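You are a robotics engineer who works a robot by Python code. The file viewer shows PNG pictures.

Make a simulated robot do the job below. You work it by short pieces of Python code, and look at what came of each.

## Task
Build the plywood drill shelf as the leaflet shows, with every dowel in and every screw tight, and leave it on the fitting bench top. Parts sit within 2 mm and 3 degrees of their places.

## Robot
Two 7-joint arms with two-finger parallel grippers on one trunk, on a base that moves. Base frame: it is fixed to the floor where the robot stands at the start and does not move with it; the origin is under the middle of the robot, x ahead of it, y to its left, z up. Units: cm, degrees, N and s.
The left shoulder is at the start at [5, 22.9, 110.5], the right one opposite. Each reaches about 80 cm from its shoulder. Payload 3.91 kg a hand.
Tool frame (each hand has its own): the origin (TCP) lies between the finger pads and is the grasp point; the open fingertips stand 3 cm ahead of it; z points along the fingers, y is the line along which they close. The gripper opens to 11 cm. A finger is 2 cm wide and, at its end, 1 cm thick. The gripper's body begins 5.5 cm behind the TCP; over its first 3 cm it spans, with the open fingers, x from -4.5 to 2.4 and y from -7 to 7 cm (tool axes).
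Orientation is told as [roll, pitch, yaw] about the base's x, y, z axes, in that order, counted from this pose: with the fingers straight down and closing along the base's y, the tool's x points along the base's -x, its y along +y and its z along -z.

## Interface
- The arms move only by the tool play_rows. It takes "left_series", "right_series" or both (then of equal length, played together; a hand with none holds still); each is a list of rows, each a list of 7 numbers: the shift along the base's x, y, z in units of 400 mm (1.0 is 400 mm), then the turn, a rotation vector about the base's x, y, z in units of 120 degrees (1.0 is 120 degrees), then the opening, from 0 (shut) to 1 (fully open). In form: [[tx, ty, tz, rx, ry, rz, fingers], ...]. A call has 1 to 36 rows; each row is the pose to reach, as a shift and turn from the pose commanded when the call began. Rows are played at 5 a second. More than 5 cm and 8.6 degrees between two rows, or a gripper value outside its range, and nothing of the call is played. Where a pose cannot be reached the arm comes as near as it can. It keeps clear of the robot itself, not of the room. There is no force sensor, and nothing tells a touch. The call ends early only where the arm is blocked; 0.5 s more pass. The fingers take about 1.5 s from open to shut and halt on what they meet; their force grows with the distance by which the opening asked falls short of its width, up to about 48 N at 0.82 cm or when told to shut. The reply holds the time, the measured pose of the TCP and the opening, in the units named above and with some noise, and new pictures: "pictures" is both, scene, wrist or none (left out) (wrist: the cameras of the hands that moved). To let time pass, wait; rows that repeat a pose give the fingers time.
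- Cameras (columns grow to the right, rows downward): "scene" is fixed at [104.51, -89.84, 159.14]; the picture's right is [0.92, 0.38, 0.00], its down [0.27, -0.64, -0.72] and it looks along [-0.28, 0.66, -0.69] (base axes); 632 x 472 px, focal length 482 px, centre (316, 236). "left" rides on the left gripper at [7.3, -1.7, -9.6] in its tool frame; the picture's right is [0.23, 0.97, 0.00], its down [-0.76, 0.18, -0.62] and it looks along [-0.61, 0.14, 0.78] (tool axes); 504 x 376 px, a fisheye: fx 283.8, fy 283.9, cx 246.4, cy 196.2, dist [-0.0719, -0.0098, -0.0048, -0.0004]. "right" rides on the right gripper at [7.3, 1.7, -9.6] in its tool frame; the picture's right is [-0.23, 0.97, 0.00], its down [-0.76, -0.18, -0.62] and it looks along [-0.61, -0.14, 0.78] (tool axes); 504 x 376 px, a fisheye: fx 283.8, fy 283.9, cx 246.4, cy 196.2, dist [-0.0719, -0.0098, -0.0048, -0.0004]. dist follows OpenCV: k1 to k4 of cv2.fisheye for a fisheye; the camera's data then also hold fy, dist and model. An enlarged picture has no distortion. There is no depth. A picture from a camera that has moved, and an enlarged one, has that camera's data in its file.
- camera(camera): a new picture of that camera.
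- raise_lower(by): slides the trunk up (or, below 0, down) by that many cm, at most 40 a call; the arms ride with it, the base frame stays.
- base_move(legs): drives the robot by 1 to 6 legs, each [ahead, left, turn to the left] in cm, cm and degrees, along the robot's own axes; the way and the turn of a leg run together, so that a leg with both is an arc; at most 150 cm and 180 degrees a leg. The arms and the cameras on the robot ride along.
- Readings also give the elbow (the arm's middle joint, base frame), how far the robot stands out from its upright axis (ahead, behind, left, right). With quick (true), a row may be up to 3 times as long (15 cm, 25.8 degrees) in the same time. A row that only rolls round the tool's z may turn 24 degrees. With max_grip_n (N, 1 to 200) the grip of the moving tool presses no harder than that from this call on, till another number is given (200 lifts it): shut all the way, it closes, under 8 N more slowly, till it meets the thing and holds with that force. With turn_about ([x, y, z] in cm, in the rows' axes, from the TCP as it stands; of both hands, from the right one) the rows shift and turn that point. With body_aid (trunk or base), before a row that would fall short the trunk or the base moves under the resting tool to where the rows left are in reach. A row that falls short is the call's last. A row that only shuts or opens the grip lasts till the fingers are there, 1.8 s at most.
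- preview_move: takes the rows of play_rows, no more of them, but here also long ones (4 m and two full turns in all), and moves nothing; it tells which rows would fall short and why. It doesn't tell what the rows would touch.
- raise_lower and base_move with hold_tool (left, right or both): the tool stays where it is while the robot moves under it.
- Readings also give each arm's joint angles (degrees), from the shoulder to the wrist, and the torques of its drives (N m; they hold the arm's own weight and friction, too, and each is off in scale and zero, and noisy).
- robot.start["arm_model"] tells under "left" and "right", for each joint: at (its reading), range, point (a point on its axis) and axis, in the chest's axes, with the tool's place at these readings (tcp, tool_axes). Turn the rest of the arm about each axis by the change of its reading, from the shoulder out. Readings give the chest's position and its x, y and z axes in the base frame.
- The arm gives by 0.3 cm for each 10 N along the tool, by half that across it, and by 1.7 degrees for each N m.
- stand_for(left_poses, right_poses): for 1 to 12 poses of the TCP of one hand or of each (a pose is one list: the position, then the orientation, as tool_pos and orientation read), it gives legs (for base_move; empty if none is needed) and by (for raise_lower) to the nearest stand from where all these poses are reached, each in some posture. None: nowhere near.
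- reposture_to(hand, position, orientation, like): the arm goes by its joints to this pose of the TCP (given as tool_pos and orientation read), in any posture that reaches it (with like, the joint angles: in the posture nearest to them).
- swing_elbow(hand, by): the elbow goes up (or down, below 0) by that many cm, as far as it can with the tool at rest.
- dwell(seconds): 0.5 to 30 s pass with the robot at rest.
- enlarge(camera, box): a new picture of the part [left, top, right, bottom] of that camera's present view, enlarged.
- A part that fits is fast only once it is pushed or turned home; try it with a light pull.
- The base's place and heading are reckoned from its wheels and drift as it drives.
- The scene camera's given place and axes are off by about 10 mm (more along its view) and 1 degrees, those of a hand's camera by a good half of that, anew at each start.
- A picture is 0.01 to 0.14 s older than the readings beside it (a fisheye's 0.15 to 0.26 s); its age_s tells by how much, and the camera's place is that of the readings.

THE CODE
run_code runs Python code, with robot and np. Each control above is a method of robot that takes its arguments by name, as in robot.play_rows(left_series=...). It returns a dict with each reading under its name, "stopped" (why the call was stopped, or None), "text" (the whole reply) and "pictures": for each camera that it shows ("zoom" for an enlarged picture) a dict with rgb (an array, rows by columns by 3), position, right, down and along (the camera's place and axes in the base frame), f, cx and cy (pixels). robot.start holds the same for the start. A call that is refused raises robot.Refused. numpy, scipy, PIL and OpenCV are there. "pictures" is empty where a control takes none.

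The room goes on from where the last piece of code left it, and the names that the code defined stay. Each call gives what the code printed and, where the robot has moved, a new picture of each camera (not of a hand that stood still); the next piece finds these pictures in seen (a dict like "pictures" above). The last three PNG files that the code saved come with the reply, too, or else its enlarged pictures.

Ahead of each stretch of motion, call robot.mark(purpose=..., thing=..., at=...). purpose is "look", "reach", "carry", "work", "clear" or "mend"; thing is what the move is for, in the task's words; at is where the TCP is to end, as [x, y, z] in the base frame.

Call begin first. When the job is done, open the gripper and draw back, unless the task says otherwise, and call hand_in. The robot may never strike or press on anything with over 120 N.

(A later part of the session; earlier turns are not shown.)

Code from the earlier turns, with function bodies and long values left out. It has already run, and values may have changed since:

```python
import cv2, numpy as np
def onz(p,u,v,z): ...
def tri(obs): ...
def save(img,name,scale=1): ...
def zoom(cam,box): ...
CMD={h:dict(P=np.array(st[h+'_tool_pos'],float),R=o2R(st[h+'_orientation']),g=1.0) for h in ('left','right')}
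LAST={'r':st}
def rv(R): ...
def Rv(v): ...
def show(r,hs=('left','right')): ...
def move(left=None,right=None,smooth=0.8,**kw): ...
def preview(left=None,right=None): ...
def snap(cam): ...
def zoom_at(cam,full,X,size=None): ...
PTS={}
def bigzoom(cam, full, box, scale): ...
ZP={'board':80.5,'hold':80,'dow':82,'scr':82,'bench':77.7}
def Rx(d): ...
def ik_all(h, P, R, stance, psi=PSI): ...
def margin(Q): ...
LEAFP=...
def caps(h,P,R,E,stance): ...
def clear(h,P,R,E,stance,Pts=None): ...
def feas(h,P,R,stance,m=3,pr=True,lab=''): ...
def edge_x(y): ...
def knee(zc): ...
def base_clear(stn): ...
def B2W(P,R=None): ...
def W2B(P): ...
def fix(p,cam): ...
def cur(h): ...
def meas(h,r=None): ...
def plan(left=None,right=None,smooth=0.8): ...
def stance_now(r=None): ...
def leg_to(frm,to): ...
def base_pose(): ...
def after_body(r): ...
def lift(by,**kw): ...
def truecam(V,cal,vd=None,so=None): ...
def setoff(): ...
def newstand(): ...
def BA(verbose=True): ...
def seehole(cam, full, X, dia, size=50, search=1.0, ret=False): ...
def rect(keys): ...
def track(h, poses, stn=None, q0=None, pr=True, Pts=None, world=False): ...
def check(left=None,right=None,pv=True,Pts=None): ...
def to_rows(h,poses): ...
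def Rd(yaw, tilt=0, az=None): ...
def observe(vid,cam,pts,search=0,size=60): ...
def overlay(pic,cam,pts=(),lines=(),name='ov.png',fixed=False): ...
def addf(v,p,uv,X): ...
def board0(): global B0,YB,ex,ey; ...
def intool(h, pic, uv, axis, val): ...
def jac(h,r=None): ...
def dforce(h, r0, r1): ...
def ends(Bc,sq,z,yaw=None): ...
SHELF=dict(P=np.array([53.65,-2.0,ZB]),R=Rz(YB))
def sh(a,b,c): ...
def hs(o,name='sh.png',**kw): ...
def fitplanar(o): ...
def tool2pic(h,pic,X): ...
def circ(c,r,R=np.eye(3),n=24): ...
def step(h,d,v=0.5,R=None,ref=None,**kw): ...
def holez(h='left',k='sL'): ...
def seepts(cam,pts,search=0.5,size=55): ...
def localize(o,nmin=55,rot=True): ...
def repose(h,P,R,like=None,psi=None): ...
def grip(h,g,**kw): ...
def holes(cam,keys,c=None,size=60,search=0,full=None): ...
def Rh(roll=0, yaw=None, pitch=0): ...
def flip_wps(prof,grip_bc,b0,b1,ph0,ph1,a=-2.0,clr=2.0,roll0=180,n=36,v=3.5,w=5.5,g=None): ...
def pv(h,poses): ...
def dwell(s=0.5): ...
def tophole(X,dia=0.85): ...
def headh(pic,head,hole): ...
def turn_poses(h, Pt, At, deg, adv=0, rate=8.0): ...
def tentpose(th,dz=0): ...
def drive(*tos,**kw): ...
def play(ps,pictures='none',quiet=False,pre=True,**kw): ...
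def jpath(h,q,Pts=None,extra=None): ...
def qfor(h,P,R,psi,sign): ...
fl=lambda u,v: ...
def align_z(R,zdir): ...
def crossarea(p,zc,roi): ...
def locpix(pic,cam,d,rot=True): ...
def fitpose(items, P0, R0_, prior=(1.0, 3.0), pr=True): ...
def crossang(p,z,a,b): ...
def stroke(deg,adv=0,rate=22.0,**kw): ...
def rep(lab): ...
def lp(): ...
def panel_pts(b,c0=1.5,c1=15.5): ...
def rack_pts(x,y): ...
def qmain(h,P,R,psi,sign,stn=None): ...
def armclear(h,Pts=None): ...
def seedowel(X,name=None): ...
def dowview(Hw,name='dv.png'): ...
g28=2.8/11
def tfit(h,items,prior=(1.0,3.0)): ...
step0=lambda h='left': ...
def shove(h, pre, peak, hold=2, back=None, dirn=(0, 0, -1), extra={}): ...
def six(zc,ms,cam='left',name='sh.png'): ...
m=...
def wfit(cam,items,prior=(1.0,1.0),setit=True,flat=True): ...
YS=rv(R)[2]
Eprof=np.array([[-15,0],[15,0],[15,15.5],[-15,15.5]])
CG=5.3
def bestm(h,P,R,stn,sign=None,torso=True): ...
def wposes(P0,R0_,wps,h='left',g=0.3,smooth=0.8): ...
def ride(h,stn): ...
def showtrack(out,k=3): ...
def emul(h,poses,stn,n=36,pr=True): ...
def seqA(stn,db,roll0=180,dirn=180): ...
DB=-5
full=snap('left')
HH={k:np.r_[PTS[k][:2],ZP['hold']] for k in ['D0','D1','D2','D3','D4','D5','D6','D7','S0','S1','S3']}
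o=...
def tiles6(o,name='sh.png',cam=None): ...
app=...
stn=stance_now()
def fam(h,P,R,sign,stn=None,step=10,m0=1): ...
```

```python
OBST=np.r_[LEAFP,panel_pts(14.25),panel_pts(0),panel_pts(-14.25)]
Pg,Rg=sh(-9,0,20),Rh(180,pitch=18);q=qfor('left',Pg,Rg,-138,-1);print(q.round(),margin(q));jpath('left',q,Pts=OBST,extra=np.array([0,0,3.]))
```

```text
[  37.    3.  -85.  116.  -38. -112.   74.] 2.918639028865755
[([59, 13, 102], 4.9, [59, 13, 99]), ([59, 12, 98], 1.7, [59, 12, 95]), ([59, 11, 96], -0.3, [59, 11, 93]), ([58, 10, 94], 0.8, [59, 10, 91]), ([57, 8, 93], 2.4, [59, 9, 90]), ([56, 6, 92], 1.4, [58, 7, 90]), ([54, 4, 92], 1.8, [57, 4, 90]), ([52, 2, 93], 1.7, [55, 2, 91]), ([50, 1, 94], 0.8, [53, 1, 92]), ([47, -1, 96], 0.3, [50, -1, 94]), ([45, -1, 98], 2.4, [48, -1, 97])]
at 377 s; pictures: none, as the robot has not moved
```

```python
for pitch,a,c in ((35,-5,19.5),(25,-4,19),(20,-3,15),(10,-3,12)):
    print(pitch,a,c);fam('left',sh(a,0,c),Rh(180,pitch=pitch),-1,step=15)
app=[dict(P=sh(-5,3,23),R=Rh(180,pitch=50),g=4.5/11),dict(P=sh(-5.5,0,17),R=Rh(180,pitch=15)),dict(P=sh(-3.5,0,8),R=Rh(180)),dict(P=sh(-2,0,CG),v=1.5)]
preview(left=app)
fw=flip_wps(Eprof,np.array([0,CG]),0,DB,0,180)
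preview(left=app+fw+[dict(P=sh(-2,DB,15.5-CG)),dict(P=sh(-10.8,DB,15.5-CG),v=2)])
```

```text
35 -5 19.5
   165.0 [1.0, -22.0, -45.0, 113.0, -53.0, -84.0, 33.0] [17.0, 18.0, 91.0] 1
   -180.0 [11.0, -13.0, -51.0, 113.0, -45.0, -93.0, 41.0] [23.0, 21.0, 90.0] 10
   -165.0 [21.0, -6.0, -57.0, 113.0, -36.0, -102.0, 51.0] [28.0, 24.0, 91.0] 13
   -150.0 [32.0, -0.0, -65.0, 113.0, -25.0, -108.0, 62.0] [34.0, 26.0, 93.0] 7
   -135.0 [43.0, 4.0, -74.0, 113.0, -12.0, -112.0, 75.0] [39.0, 27.0, 97.0] 3
   -120.0 [56.0, 6.0, -84.0, 113.0, 1.0, -113.0, 89.0] [43.0, 27.0, 102.0] 2
   -105.0 [68.0, 7.0, -94.0, 113.0, 14.0, -112.0, 102.0] [46.0, 27.0, 107.0] 3
   -90.0 [80.0, 5.0, -104.0, 113.0, 26.0, -107.0, 115.0] [48.0, 26.0, 113.0] 8
   -75.0 [92.0, 1.0, -113.0, 113.0, 37.0, -101.0, 126.0] [48.0, 23.0, 119.0] 14
   -60.0 [103.0, -5.0, -121.0, 113.0, 46.0, -92.0, 136.0] [46.0, 21.0, 125.0] 18
   -45.0 [113.0, -12.0, -128.0, 113.0, 54.0, -82.0, 144.0] [44.0, 18.0, 130.0] 11
   -30.0 [123.0, -20.0, -134.0, 113.0, 60.0, -72.0, 151.0] [40.0, 14.0, 134.0] 3
25 -4 19
   165.0 [-1.0, -18.0, -46.0, 111.0, -59.0, -72.0, 39.0] [16.0, 20.0, 90.0] 5
   -180.0 [8.0, -10.0, -52.0, 111.0, -53.0, -83.0, 46.0] [22.0, 23.0, 89.0] 13
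   -165.0 [18.0, -4.0, -60.0, 111.0, -45.0, -92.0, 55.0] [27.0, 25.0, 90.0] 19
   -150.0 [29.0, 2.0, -68.0, 111.0, -36.0, -100.0, 64.0] [33.0, 27.0, 92.0] 15
   -135.0 [41.0, 5.0, -78.0, 111.0, -25.0, -107.0, 75.0] [38.0, 28.0, 96.0] 8
   -120.0 [53.0, 7.0, -88.0, 111.0, -13.0, -111.0, 88.0] [42.0, 28.0, 101.0] 4
   -105.0 [65.0, 6.0, -98.0, 111.0, 1.0, -112.0, 101.0] [45.0, 27.0, 106.0] 3
   -90.0 [77.0, 4.0, -108.0, 111.0, 14.0, -110.0, 115.0] [47.0, 25.0, 112.0] 5
   -75.0 [88.0, -1.0, -117.0, 111.0, 26.0, -106.0, 127.0] [47.0, 23.0, 117.0] 9
   -60.0 [99.0, -7.0, -125.0, 111.0, 36.0, -100.0, 138.0] [46.0, 20.0, 123.0] 15
   -45.0 [109.0, -15.0, -132.0, 111.0, 46.0, -91.0, 148.0] [44.0, 16.0, 127.0] 8
20 -3 15
   165.0 [-3.0, -15.0, -44.0, 105.0, -65.0, -63.0, 49.0] [15.0, 22.0, 90.0] 8
   -180.0 [5.0, -7.0, -52.0, 105.0, -58.0, -73.0, 56.0] [21.0, 25.0, 89.0] 16
   -165.0 [15.0, -1.0, -61.0, 105.0, -51.0, -83.0, 63.0] [26.0, 27.0, 90.0] 22
   -150.0 [26.0, 4.0, -70.0, 105.0, -42.0, -92.0, 71.0] [32.0, 29.0, 92.0] 23
   -135.0 [37.0, 7.0, -81.0, 105.0, -32.0, -99.0, 81.0] [37.0, 29.0, 95.0] 16
   -120.0 [49.0, 8.0, -92.0, 105.0, -21.0, -105.0, 92.0] [41.0, 29.0, 99.0] 10
   -105.0 [61.0, 6.0, -103.0, 105.0, -9.0, -108.0, 104.0] [44.0, 27.0, 104.0] 7
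   -90.0 [72.0, 3.0, -113.0, 105.0, 4.0, -108.0, 117.0] [46.0, 25.0, 109.0] 7
   -75.0 [82.0, -3.0, -122.0, 105.0, 17.0, -106.0, 129.0] [47.0, 22.0, 114.0] 9
   -60.0 [92.0, -10.0, -131.0, 105.0, 28.0, -102.0, 141.0] [46.0, 18.0, 119.0] 13
   -45.0 [100.0, -18.0, -138.0, 105.0, 39.0, -95.0, 151.0] [44.0, 15.0, 123.0] 5
10 -3 12
   150.0 [-13.0, -20.0, -36.0, 97.0, -90.0, -42.0, 67.0] [11.0, 21.0, 91.0] 3
   165.0 [-5.0, -12.0, -44.0, 97.0, -81.0, -54.0, 68.0] [15.0, 24.0, 89.0] 11
   -180.0 [3.0, -4.0, -53.0, 97.0, -72.0, -65.0, 71.0] [20.0, 27.0, 89.0] 19
   -165.0 [13.0, 2.0, -63.0, 97.0, -64.0, -75.0, 75.0] [25.0, 29.0, 89.0] 25
   -150.0 [23.0, 6.0, -74.0, 97.0, -55.0, -85.0, 81.0] [30.0, 30.0, 91.0] 29
   -135.0 [34.0, 7.0, -86.0, 97.0, -46.0, -94.0, 88.0] [35.0, 30.0, 94.0] 21
   -120.0 [45.0, 7.0, -97.0, 97.0, -35.0, -102.0, 97.0] [39.0, 29.0, 97.0] 13
   -105.0 [56.0, 5.0, -108.0, 97.0, -22.0, -107.0, 108.0] [43.0, 27.0, 101.0] 8
   -90.0 [66.0, 0.0, -119.0, 97.0, -9.0, -110.0, 119.0] [45.0, 24.0, 106.0] 5
   -75.0 [75.0, -6.0, -129.0, 97.0, 5.0, -111.0, 131.0] [45.0, 21.0, 110.0] 4
   -60.0 [83.0, -13.0, -137.0, 97.0, 19.0, -108.0, 143.0] [45.0, 17.0, 114.0] 7
every row is in reach
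every row is in reach
at 377 s; pictures: scene
```

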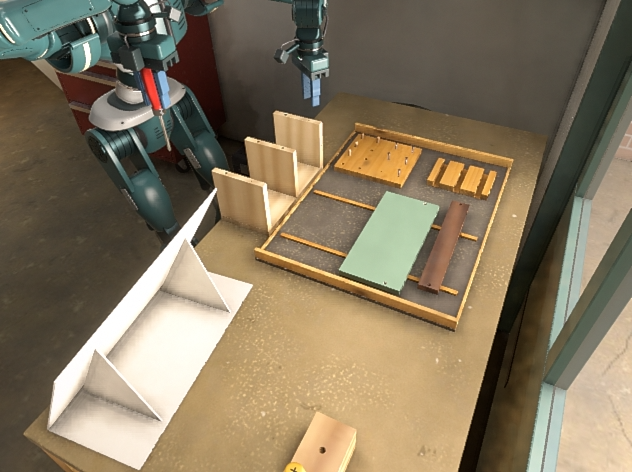

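```python
app=[dict(P=sh(-5,2,23),R=Rh(180,pitch=50),g=4.5/11),dict(P=sh(-5.3,0,18),R=Rh(180,pitch=20)),dict(P=sh(-3.5,0,8),R=Rh(180),v=3)]
move(left=app);dwell()
full=snap('left');z=bigzoom('left',full,[100,0,400,260],3);overlay(z,'left',[],[[sh(-7,b,0),sh(-7,b,15.5)] for b in (-.75,.75)]+[[sh(-7,-15,1.5),sh(-7,15,1.5)]],name='L.png')
```

```text
left [49.15, -3.22, 85.96] [-145.7, -89.7, 139.4] w 4.4 err [ 0.2  -0.17  0.14] [-0.2  -0.23  0.18] q [63.7, -7.4, -131.6, 84.6, -10.5, -113.4, 130.2]
at 382 s; pictures: scene, left, L.png
```

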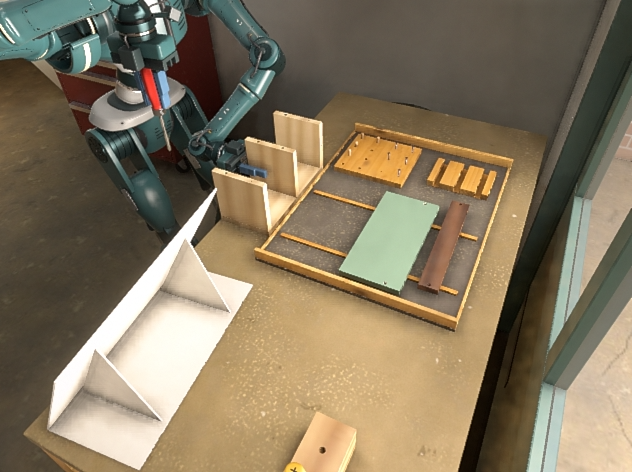

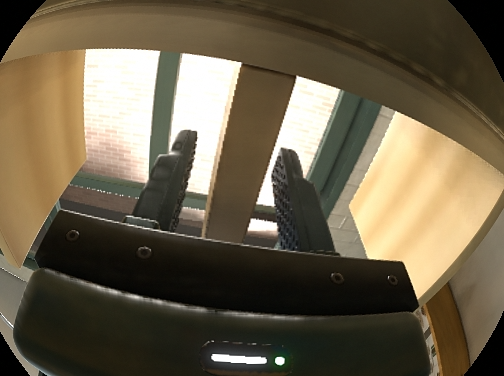

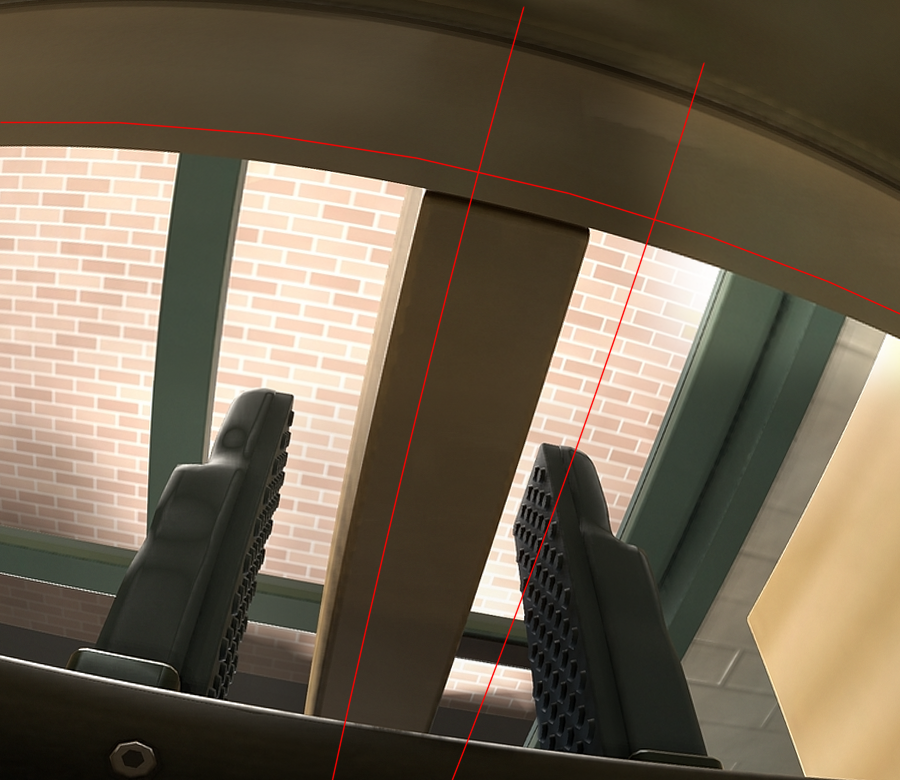

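```python
its=[(z,(423,189),(-7,-.75,1.5)),(z,(591,229),(-7,.75,1.5)),(z,(317,716),((-7,-.75,0),(0,0,1))),(z,(430,733),((-7,.75,0),(0,0,1))),(z,(748,619),(7,13.5,15.5)),(z,(2,146),((-7,0,1.5),(0,1,0))),(z,(898,338),((-7,0,1.5),(0,1,0))),(full,(86,159),(7,-13.5,15.5))]
Pt,Rt=tfit('left',its,prior=(1,0.6));print(Pt+Rt@np.array([-2,0,CG]),rv(Rt@Rh(180)@SHELF['R'].T@np.eye(3)) , rv(Rt@SHELF['R'].T@Rh(180)))
r=robot.swing_elbow(hand='left',by=-12);LAST['r']=r;show(r,['left']);print(B2W(r['left_elbow']))
```

```text
fit d [-0.2  -0.43  0.1  -0.25  0.4   0.12] rms mm 0.3 sd [0.01 0.01 0.04 0.05 0.07 0.05]
[ 2.64 -0.29  1.45] [3.92 0.3  4.26] [-0.16  0.43  0.22]
left [49.14, -3.1, 85.92] [-87.7, -89.9, 81.3] w 4.4 err [ 0.19 -0.05  0.1 ] [-0.1   0.02  0.08] q [30.9, 5.7, -90.2, 84.8, -58.3, -92.3, 99.5]
[33.71 29.09 92.48]
at 384 s; pictures: scene, left
```

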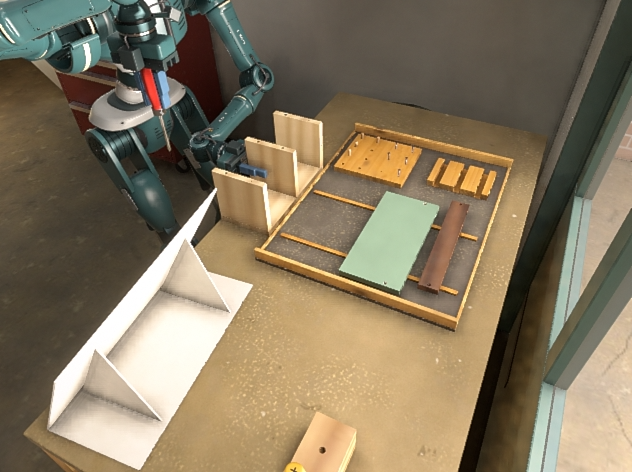

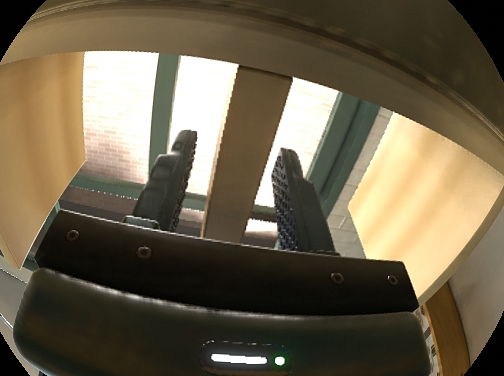

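```python
P,R=cur('left');G=P+R@np.array([2.64,-0.38,1.6])
move(left=dict(P=G,v=1.3),quiet=True);grip('left',0.0);r0=LAST['r']
GOFF=G-sh(-2,0,CG);print(GOFF)
robot.mark(purpose='carry',thing='shelf (turn it over)',at=W2B(sh(-2,DB,15.5-CG)).tolist())
move(left=dict(P=G+[-0.5,0,2.4],v=1.0));dwell();step0()
full=snap('left');z2=bigzoom('left',full,[100,0,400,260],3);save(z2['rgb'],'L.png')
S=snap('scene');zs=zoom_at('scene',fix(S,'scene'),sh(0,-3,8),170);save(zs['rgb'],'s.png')
```

```text
left [50.63, -3.69, 83.19] [51.4, -89.7, -57.6] w 1.46 err [ 0.13 -0.08  0.01] [0.25 0.16 0.28] q [30.6, 3.4, -89.8, 76.3, -58.4, -88.7, 104.4]
[ 0.07 -0.39  0.06]
left [50.13, -3.69, 85.65] [12.7, -89.4, -19.0] w 1.46 err [ 0.13 -0.1   0.07] [0.2  0.57 0.18] q [31.1, 4.7, -88.8, 82.6, -57.8, -90.2, 99.6]
cmd [51.37 -2.05 85.58] meas [51.56 -2.14 85.63] err [ 0.19 -0.09  0.05] rot [-0.04  0.2   0.18] F [ 0.3  2.7 10.3  0.   0.7 -0.2]
at 387 s; pictures: scene, left, L.png, s.png
```

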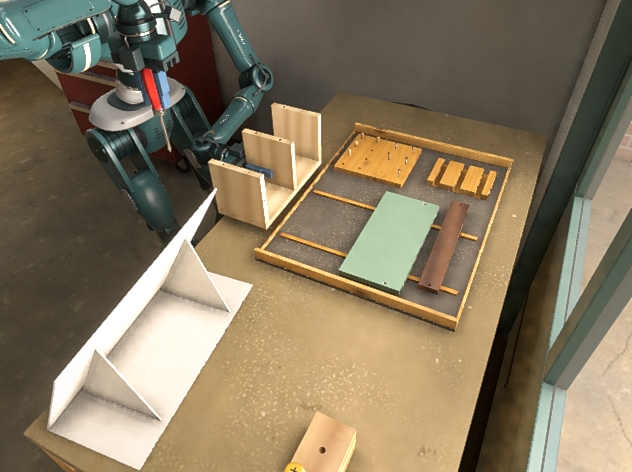

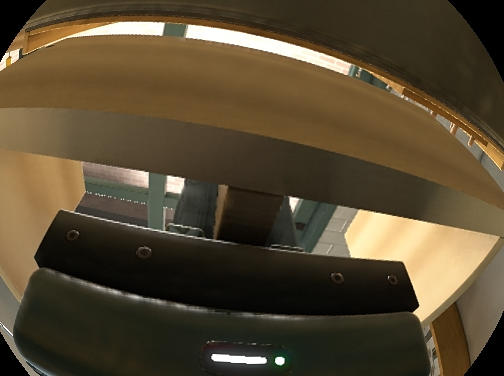

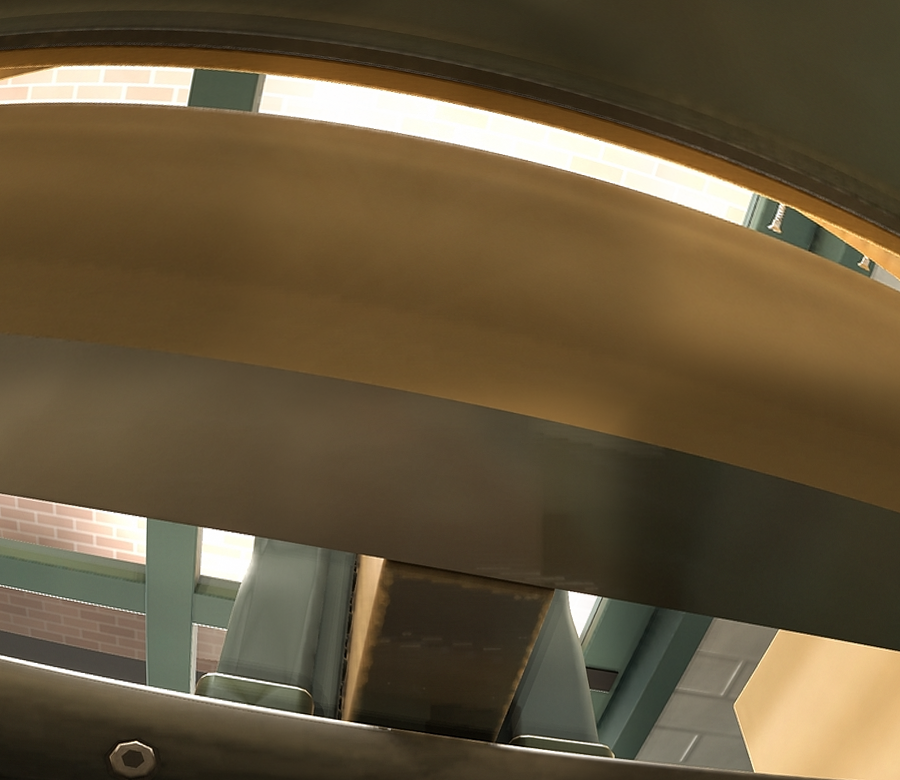

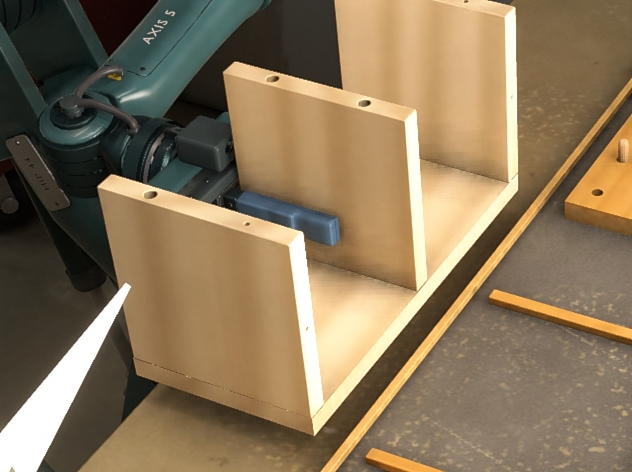

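```python
fw=flip_wps(Eprof,np.array([0,CG]),-0.39,DB-0.39,0,180,a=-2.45,clr=2.45)[1:]
fw+=[dict(P=sh(-2.1,DB-0.39,15.5-CG+0.5),v=1.2)]
out=track('left',plan(left=fw)['left'],Pts=LEAFP)
move(left=fw,smooth=0.6);dwell();step0()
S=snap('scene');zs=zoom_at('scene',fix(S,'scene'),sh(0,DB,8),170);save(zs['rgb'],'s.png',2)
```

```text
left n 36 min margin 4.5 min clear 20.3 max jump 8 end q [55.0, -7.0, -114.0, 78.0, -26.0, -106.0, -67.0] E [ 40.7  20.4 101. ] psi -100.0
left [49.81, -8.7, 88.57] [171.6, 89.9, -14.8] w 1.46 err [ 0.08 -0.14  0.05] [-0.03 -0.1   0.08] q [44.8, -4.4, -101.4, 77.3, -41.6, -99.4, -76.0]
cmd [51.32 -7.03 88.52] meas [51.41 -7.15 88.58] err [ 0.09 -0.12  0.06] rot [ 0.   -0.   -0.02] F [ 3.9 -0.1  9.2  0.   0.5  0.4]
at 396 s; pictures: scene, left, s.png
```

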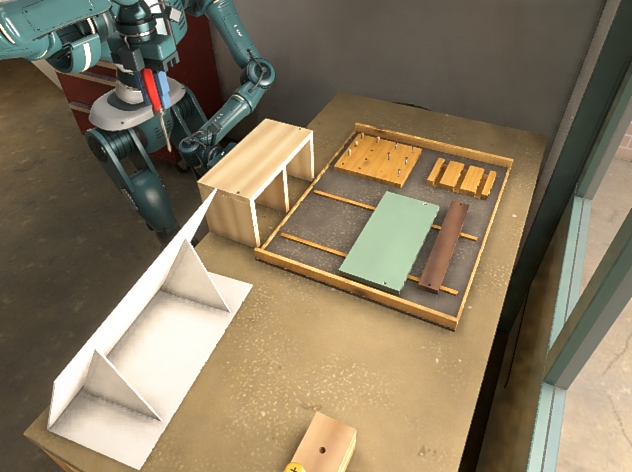

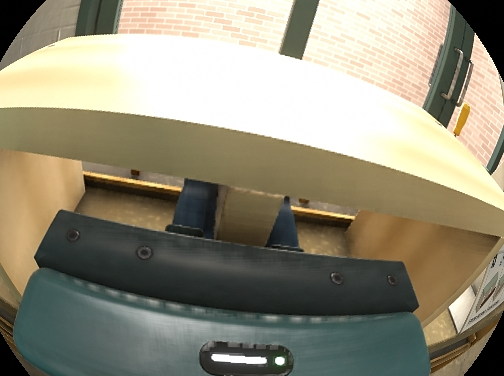

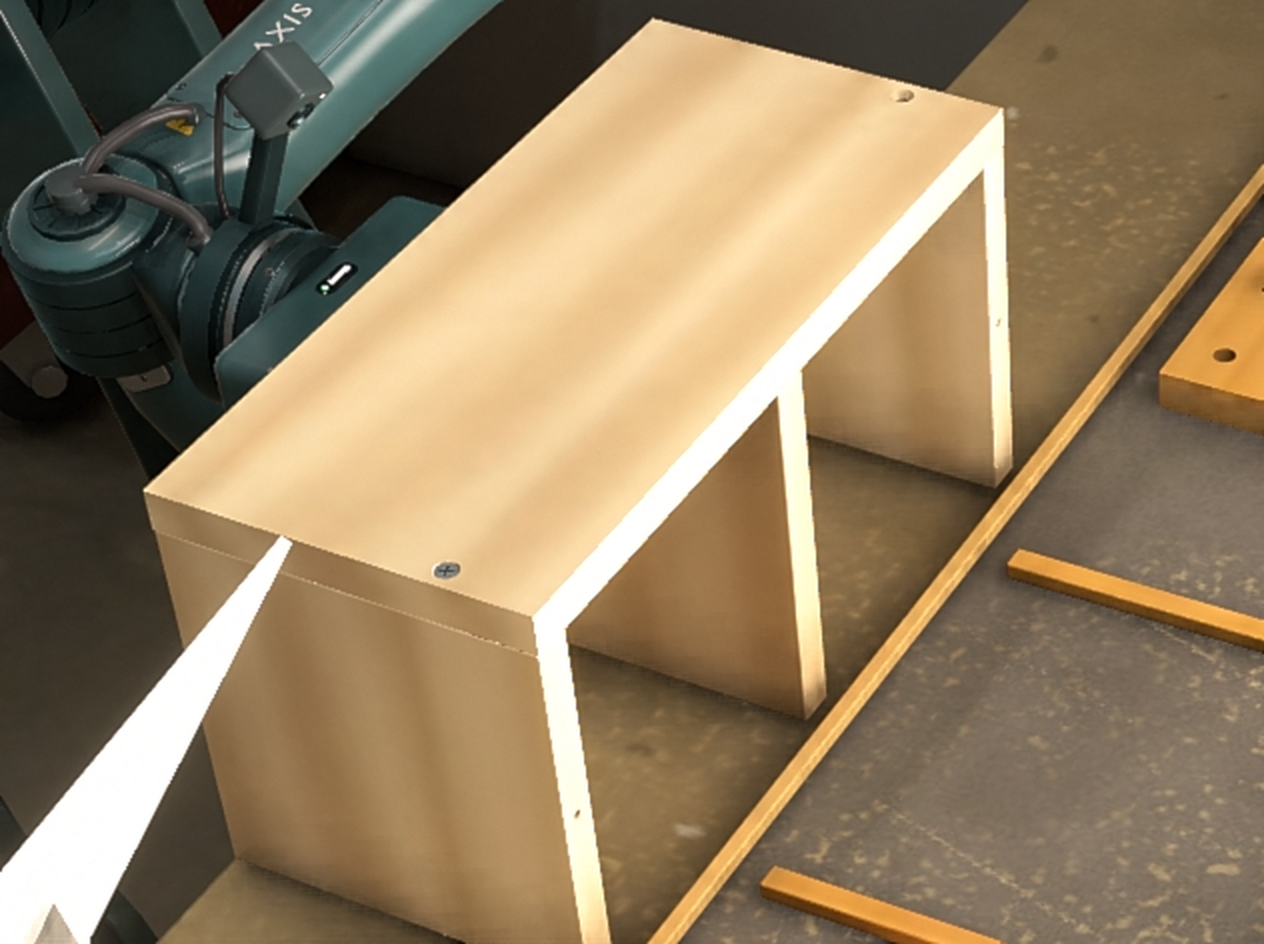

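```python
step('left',[0,0,-0.68],v=0.4,ref=r0)
GU,RU=cur('left')
robot.mark(purpose='clear',thing='shelf',at=W2B(sh(-10.8,DB,10.2)).tolist())
RSC=Rd(YS+180,14,YS);S=PTS['S1'];GSc=S-1.95*RSC[:,2]
wl=[dict(g=4.0/11,n=2),dict(P=GU+Rh(0)[:,2]*-8.8,v=3),dict(P=sh(-11,DB+2,18),R=Rh(0,yaw=YS-15,pitch=25)),dict(P=sh(-3,DB+10,23),R=Rh(0,yaw=YS-15,pitch=60)),dict(P=np.array([70,15,95.]),R=RSC,g=g28),dict(P=GSc+[0,0,3.8],v=3)]
ps=plan(left=wl,smooth=0.5);out=track('left',ps['left'],Pts=LEAFP);showtrack(out,2);preview(left=wl)
feas('left',GSc,RSC,stance_now());
```

```text
left cmd [51.32 -7.03 87.84] meas [51.48 -7.09 88.32] err [ 0.16 -0.06  0.48] rot [-0.05 -0.4   0.08] w 1.46 F [ 4.  -4.4 -2. ]
left n 25 min margin 4.2 min clear 20.2 max jump 11 end q [64.0, 17.0, -50.0, 43.0, 45.0, -79.0, -155.0] E [ 46.3  33.3 107.1] psi -128.0
[51.0, -7.0, 88.0] [44.0, -5.0, -102.0, 76.0, -42.0, -99.0, -75.0] [38.0, 23.0, 97.0] -118.0 20.2 0
[50.0, -7.0, 88.0] [43.0, -5.0, -102.0, 78.0, -43.0, -100.0, -76.0] [37.0, 23.0, 96.0] -120.0 20.6 2
[44.0, -7.0, 88.0] [39.0, -6.0, -106.0, 83.0, -46.0, -109.0, -78.0] [35.0, 22.0, 95.0] -124.0 23.0 4
[43.0, -6.0, 91.0] [42.0, -1.0, -103.0, 99.0, -40.0, -108.0, -87.0] [37.0, 25.0, 96.0] -126.0 26.3 10
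[43.0, -4.0, 95.0] [46.0, 4.0, -96.0, 115.0, -25.0, -107.0, -96.0] [39.0, 27.0, 97.0] -126.0 27.9 8
[45.0, -2.0, 97.0] [49.0, 9.0, -84.0, 123.0, -5.0, -107.0, -103.0] [41.0, 29.0, 99.0] -126.0 30.0 11
[48.0, 1.0, 99.0] [49.0, 12.0, -67.0, 123.0, 14.0, -109.0, -112.0] [42.0, 31.0, 100.0] -130.0 32.6 10
[52.0, 4.0, 100.0] [55.0, 17.0, -59.0, 117.0, 35.0, -110.0, -116.0] [44.0, 33.0, 103.0] -128.0 33.8 10
[59.0, 8.0, 99.0] [55.0, 22.0, -53.0, 106.0, 40.0, -105.0, -123.0] [44.0, 36.0, 103.0] -128.0 35.3 6
[65.0, 12.0, 97.0] [57.0, 24.0, -50.0, 91.0, 43.0, -101.0, -130.0] [44.0, 37.0, 104.0] -128.0 38.3 8
[71.0, 16.0, 94.0] [60.0, 23.0, -49.0, 73.0, 45.0, -95.0, -139.0] [45.0, 36.0, 106.0] -128.0 42.4 9
[75.0, 18.0, 91.0] [61.0, 21.0, -49.0, 59.0, 44.0, -87.0, -148.0] [46.0, 35.0, 106.0] -128.0 46.1 8
[78.0, 20.0, 88.0] [64.0, 17.0, -50.0, 43.0, 45.0, -79.0, -155.0] [46.0, 33.0, 107.0] -128.0 49.1 6
[78.0, 20.0, 88.0] [64.0, 17.0, -50.0, 43.0, 45.0, -79.0, -155.0] [46.0, 33.0, 107.0] -128.0 49.1 6
every row is in reach
 left psi -165.0 160.0 51 best -115.0 [66.0, 17.0, -63.0, 37.0, -125.0, 70.0, 25.0] m 35 E [ 47.  33. 108.]
at 397 s; pictures: scene, left
```

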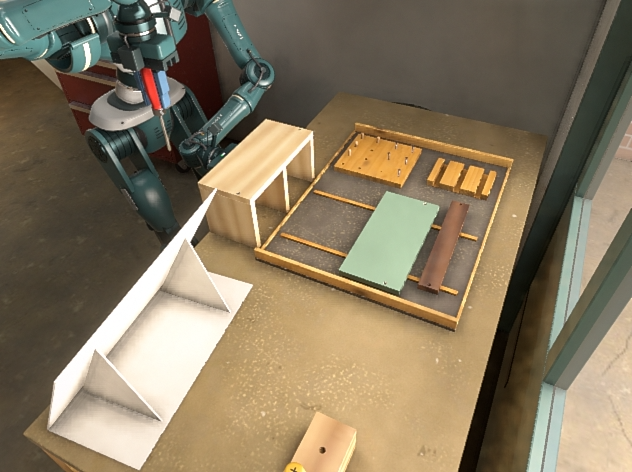

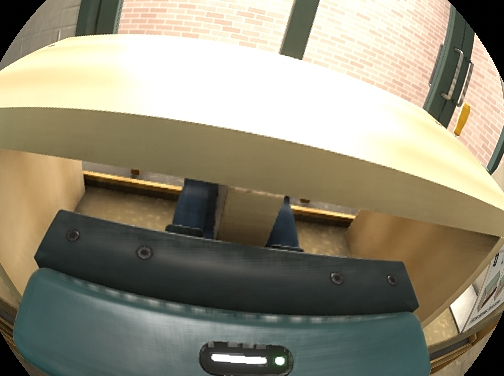

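```python
def handpts(h,g):
    w=g*11/2;s=-1 if h=='left' else 1
    f=[[x,sg*y,z] for x in (-1,1) for sg in (-1,1) for y,z in ((w,3),(w+1,3),(w,0),(w+1.6,0),(w+1.8,-5))]
    b=[[x,y,z] for x in (-4.5,2.4) for y in (-7,-3.5,0,3.5,7) for z in (-5.5,-8.5)]
    c=[[7.3+dx,s*1.7+dy,-9.6+dz] for dx in (-1.5,2.3) for dy in (-1.8,1.8) for dz in (-2.5,1.3)]
    return np.array(f,float),np.array(b+c,float)
def boxd(X,lo,hi):
    L=(X-SHELF['P'])@SHELF['R'];d=np.maximum(np.maximum(np.array(lo)-L,L-np.array(hi)),0);n=np.linalg.norm(d,axis=1)
    ins=np.minimum(L-np.array(lo),np.array(hi)-L).min(1);return np.where(n>0,n,-ins).min()
def sweep(h,wps,boxes,smooth=0.8):
    out=[]
    ps=plan(**{h:wps},smooth=smooth)[h];ps=[(CMD[h]['P'],CMD[h]['R'],CMD[h]['g'])]+ps
    for a,b in zip(ps[:-1],ps[1:]):
        m=9e9
        for s in (0.33,0.67,1):
            P=a[0]+(b[0]-a[0])*s;R=Rv(rv(b[1]@a[1].T)*s)@a[1];P,R=B2W(P,R);X=P+np.concatenate(handpts(h,b[2]))@R.T
            m=min(m,min(boxd(X,*bx) for bx in boxes))
        out.append(round(float(m),1))
    print('sweep',out);return min(out)
SHELF['P']=sh(-0.2,DB-0.45,0)
boxU=[((-7,-15,14),(7,15,15.5)),((-7,-.75,0),(7,.75,14)),((-7,13.5,0),(7,15,14)),((-7,-15,0),(7,-13.5,14))]
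wl=[dict(g=4.0/11,n=2),dict(P=GU+Rh(0)[:,2]*-9.5+[0,0,0.3],v=3),dict(P=sh(-11.8,2,18),R=Rh(0,yaw=YS-15,pitch=25)),dict(P=sh(-3,10,23),R=Rh(0,yaw=YS-15,pitch=60)),dict(P=np.array([70,15,95.]),R=RSC,g=g28),dict(P=GSc+[0,0,3.8],v=3)]
m=sweep('left',wl,boxU,0.5);assert m>0.5
move(left=wl[:1],quiet=True)
robot.mark(purpose='reach',thing='screw',at=W2B(GSc).tolist())
move(left=wl[1:],smooth=0.5);dwell()
o=seepts('left',[('S1',PTS['S1'],0.75),('S4',PTS['S4'],0.75),('S3',PTS['S3'],0.75),('S0',HH['S0'],0.4)],search=0.4,size=60);tiles6(o)
```

```text
sweep [-0.3, 0.4, 0.8, 1.2, 1.2, 1.2, 1.6, 1.1, 1.0, 1.3, 1.1, 1.2, 1.9, 2.7, 3.5, 3.8, 2.8, 1.8, 1.2, 2.2, 5.4, 6.2, 6.7, 7.8, 9.8, 11.4]
Traceback (most recent call last):
  File "code162", line 23, in <module>
    m=sweep('left',wl,boxU,0.5);assert m>0.5
                                       ^^^^^
AssertionError
at 397 s; pictures: none, as the robot has not moved
```

```python
wl[4]['P']=np.array([70,15,96.5]);wl[3]['P']=sh(-3,10,23.5)
move(left=wl[:1],quiet=True)
m=sweep('left',wl[1:],boxU,0.5)
robot.mark(purpose='reach',thing='screw',at=W2B(GSc).tolist())
move(left=wl[1:],smooth=0.5);dwell()
o=seepts('left',[('S1',PTS['S1'],0.75),('S4',PTS['S4'],0.75),('S3',PTS['S3'],0.75),('S0',HH['S0'],0.4)],search=0.4,size=60);tiles6(o)
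```

```text
sweep [0.9, 1.2, 1.2, 1.2, 1.5, 1.1, 1.0, 1.4, 1.1, 1.4, 2.2, 3.1, 4.0, 4.2, 3.4, 2.6, 2.1, 3.4, 6.8, 7.4, 7.5, 8.3, 10.0, 11.5]
left [77.77, 17.47, 88.17] [0.0, 13.9, 173.3] w 2.88 err [ 0.09 -0.01 -0.02] [ 0.01  0.1  -0.22] q [65.0, 17.6, -52.0, 42.6, 46.7, -78.1, -155.4]
left S1 68 [78.42 20.17 82.5 ] d [-0.19  0.03  0.  ]
left S4 72 [83.54 19.74 82.5 ] d [-0.2  0.   0. ]
left S3 69 [83.17 13.78 82.5 ] d [-0.19  0.03  0.  ]
left S0 72 [78.2  14.08 80.31] d [-0.17 -0.    0.  ]
at 404 s; pictures: scene, left, sh.png
```

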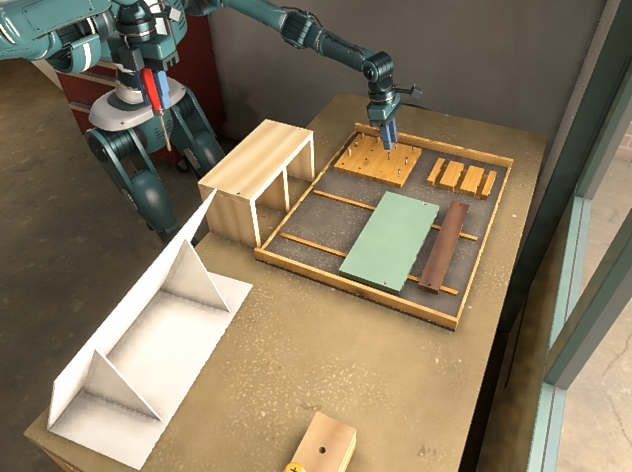

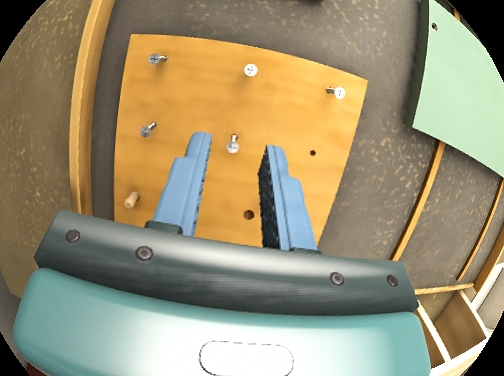

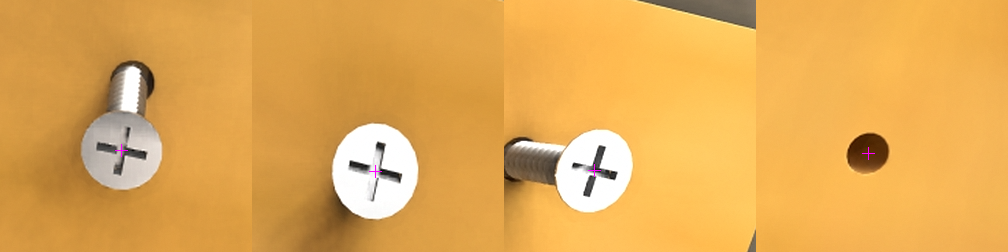

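```python
G=GSc+[-0.27,0.07,0.03]
move(left=dict(P=G,v=1.6),quiet=True);grip('left',0.0)
Hs=sh(3.5,14.25,15.5);T=Hs+[0,0,3.5+1.3]-1.95*RSC[:,2]
robot.mark(purpose='carry',thing='screw',at=W2B(T+[0,0,-3]).tolist())
wl=[dict(P=G+[0,0,3.0],v=1.3),dict(P=np.array([71,15,98.0])),dict(P=T+[3,1.5,1.8]),dict(P=T,v=1.6)]
sweep('left',wl,boxU)
move(left=wl);dwell();r0=LAST['r']
z=zoom('left',[200,90,300,190]);overlay(z,'left',[Hs],name=None);save(overlay(z,'left',[Hs],name=None),'g.png',2)
S=snap('scene');zs=zoom_at('scene',fix(S,'scene'),Hs+[0,0,2],50);save(zs['rgb'],'s.png')
```

```text
left [77.43, 17.41, 84.42] [-0.1, 13.9, 173.3] w 0.61 err [ 0.01 -0.15 -0.  ] [ 0.11  0.09 -0.19] q [62.7, 15.8, -52.4, 38.1, 46.0, -73.0, -156.8]
sweep [11.7, 11.7, 11.1, 9.8, 8.6, 8.4, 8.9, 7.0, 5.0, 4.8, 4.6, 3.9, 3.5]
left [56.18, 5.04, 100.15] [-0.1, 13.9, 173.3] w 0.61 err [-0.05  0.06  0.14] [ 0.11  0.09 -0.19] q [72.5, 23.1, -69.5, 99.5, 61.8, -102.5, -104.4]
at 410 s; pictures: scene, left, g.png, s.png
```

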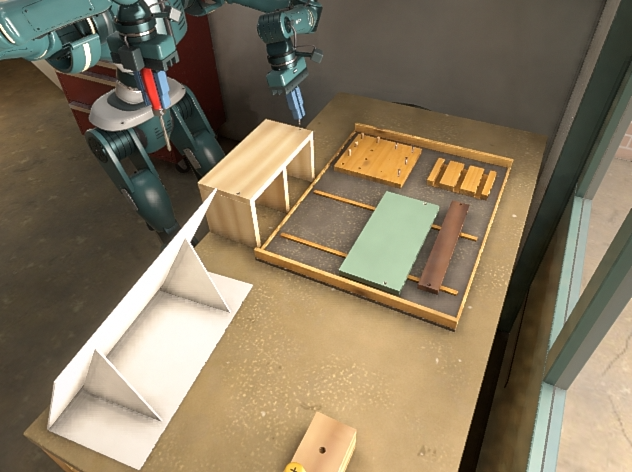

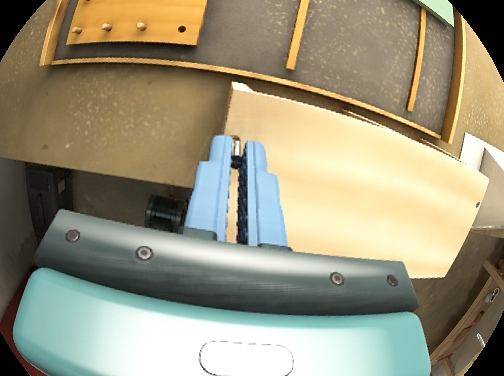

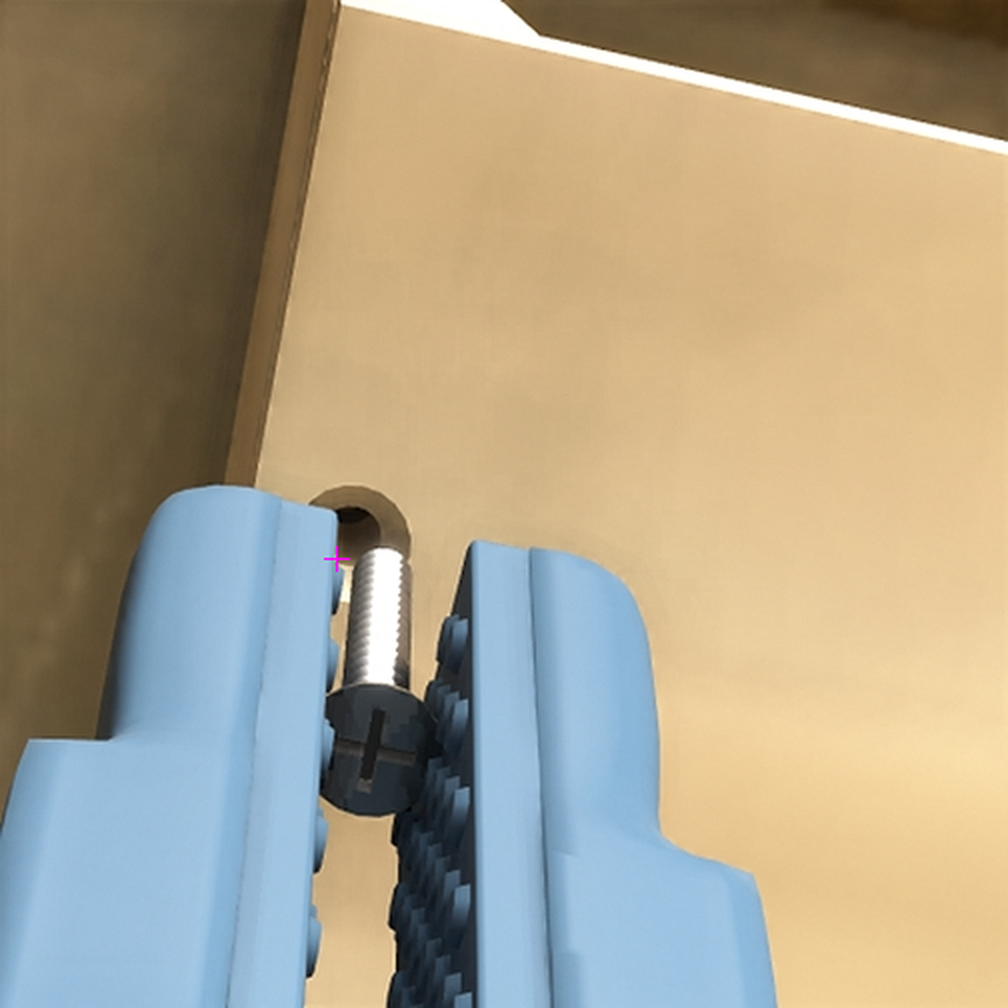

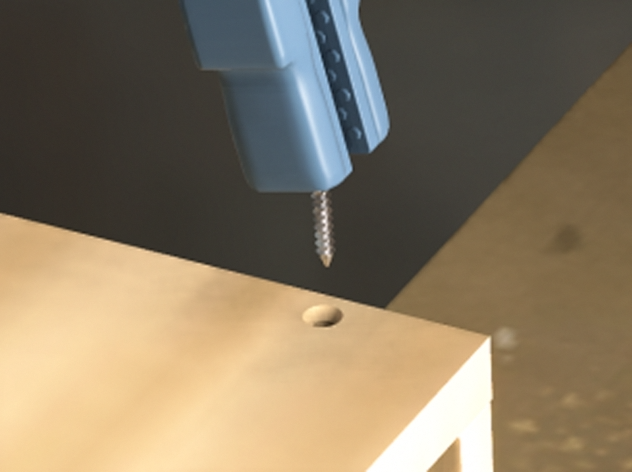

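```python
zf=fix(z,'left');sf=fix(zs,'scene')
hole=onz(zf,354/2,540/2,93.32);Pm,Rm=meas('left')
tip=tri([(zf,(382/2,562/2)),(sf,(326,266))]) if False else None
head=onz(zf,372/2,749/2,Pm[2]-1.9);print('hole',hole,'head',head,'tip',onz(zf,382/2,560/2,Pm[2]-1.9-3.3))
print('scene hole',onz(sf,322,316,93.32),'tip',onz(sf,326,266,Pm[2]-1.9-3.5))
```

```text
hole [57.86  6.63 93.32] head [57.96  6.64 98.26] tip [58.16  6.51 94.96]
scene hole [57.79  6.9  93.32] tip [58.1   6.57 94.76]
at 410 s; pictures: none, as the robot has not moved
```

```python
P,R=cur('left')
robot.mark(purpose='work',thing='screw',at=W2B(P+[0,0,-3.3]).tolist())
move(left=[dict(P=P+[-0.25,0.12,-0.9],v=0.8),dict(P=P+[-0.24,0.11,-1.8],v=0.5),dict(P=P+[-0.12,0.0,-2.8],v=0.5),dict(P=P+[-0.1,0,-3.6],v=0.4)],smooth=0.3,quiet=True);dwell();step0()
z=zoom('left',[200,90,300,190]);save(z['rgb'],'g.png',2)
S=snap('scene');zs=zoom_at('scene',fix(S,'scene'),Hs+[0,0,2],50);save(zs['rgb'],'s.png')
```

```text
cmd [57.14  6.77 96.41] meas [57.12  6.66 96.89] err [-0.02 -0.11  0.48] rot [ 0.08 -0.21 -0.19] F [-0.1 -1.8 -7.9  0.1 -0.1  0.1]
at 413 s; pictures: scene, left, g.png, s.png
```

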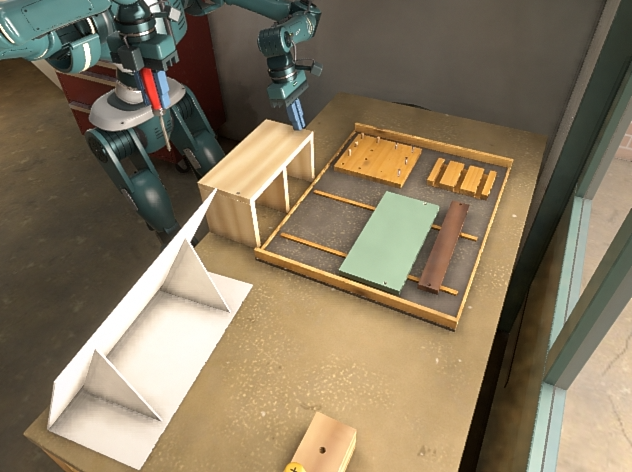

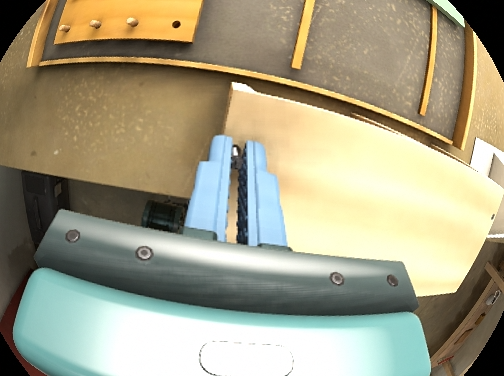

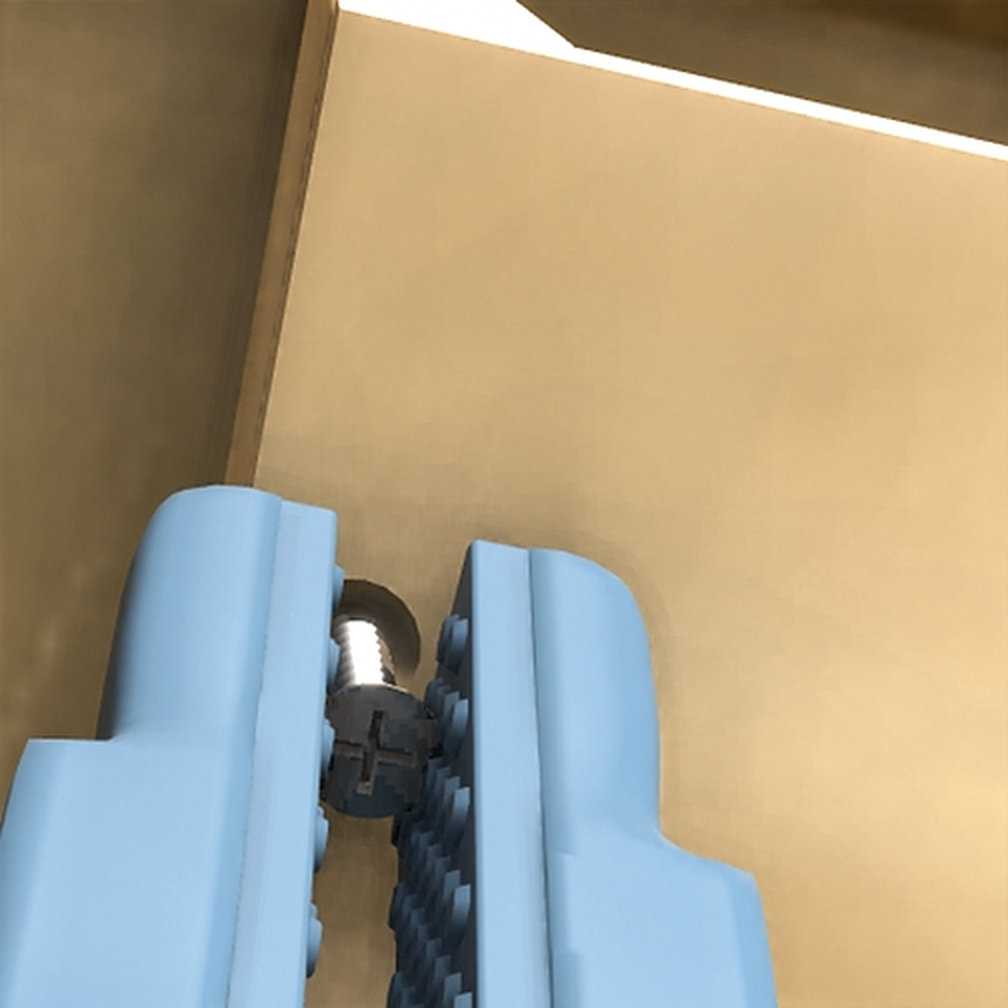

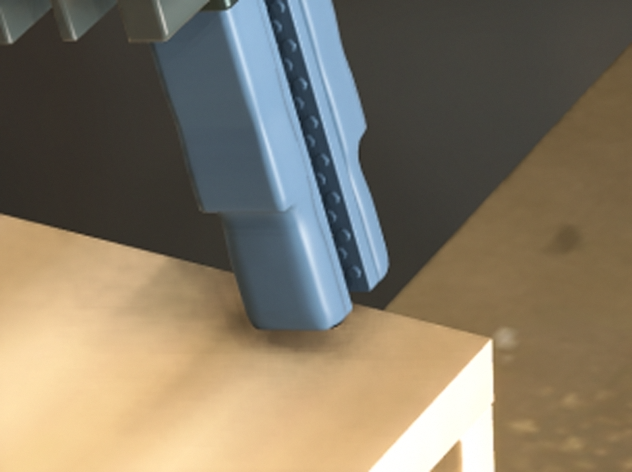

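```python
P,R=cur('left')
robot.mark(purpose='clear',thing='screw',at=W2B(P+[0,0,4]).tolist())
move(left=[dict(P=P+[0,0,0.35],v=0.5),dict(g=g28,n=2)],smooth=0.3,quiet=True)
robot.mark(purpose='reach',thing='shelf (hold it)',at=W2B(GU).tolist())
GU2=GU+[0,0,0.25]
wl=[dict(P=P+[0,0,3.4],v=2),dict(P=sh(-4,9,24),R=Rh(0,yaw=YS-15,pitch=58),g=4.5/11),dict(P=sh(-11.8,2,18),R=Rh(0,yaw=YS-15,pitch=25)),dict(P=GU2+Rh(0)[:,2]*-9.5,R=Rh(0)),dict(P=GU2+Rh(0)[:,2]*-2.5,v=2.5)]
sweep('left',wl,boxU,0.5);preview(left=wl)
move(left=wl,smooth=0.5);dwell()
full=snap('left');z=bigzoom('left',full,[100,0,400,260],3);overlay(z,'left',[],[[sh(-7,b,0),sh(-7,b,14)] for b in (-.75,.75)]+[[sh(-7,-15,14),sh(-7,15,14)]],name='L.png')
S=snap('scene');zs=zoom_at('scene',fix(S,'scene'),Hs+[0,0,1],40);save(zs['rgb'],'s.png')
```

```text
sweep [0.6, 1.8, 3.3, 4.0, 4.6, 4.9, 3.8, 2.7, 1.7, 1.3, 1.4, 1.0, 1.0, 1.4, 1.5, 1.4, 1.4, 1.4]
every row is in reach
left [47.31, -8.34, 88.21] [34.7, 89.9, -151.6] w 4.52 err [ 0.06 -0.06  0.12] [-0.05  0.09  0.18] q [42.7, -5.0, -102.5, 79.1, -43.2, -102.3, -76.8]
at 418 s; pictures: scene, left, L.png, s.png
```

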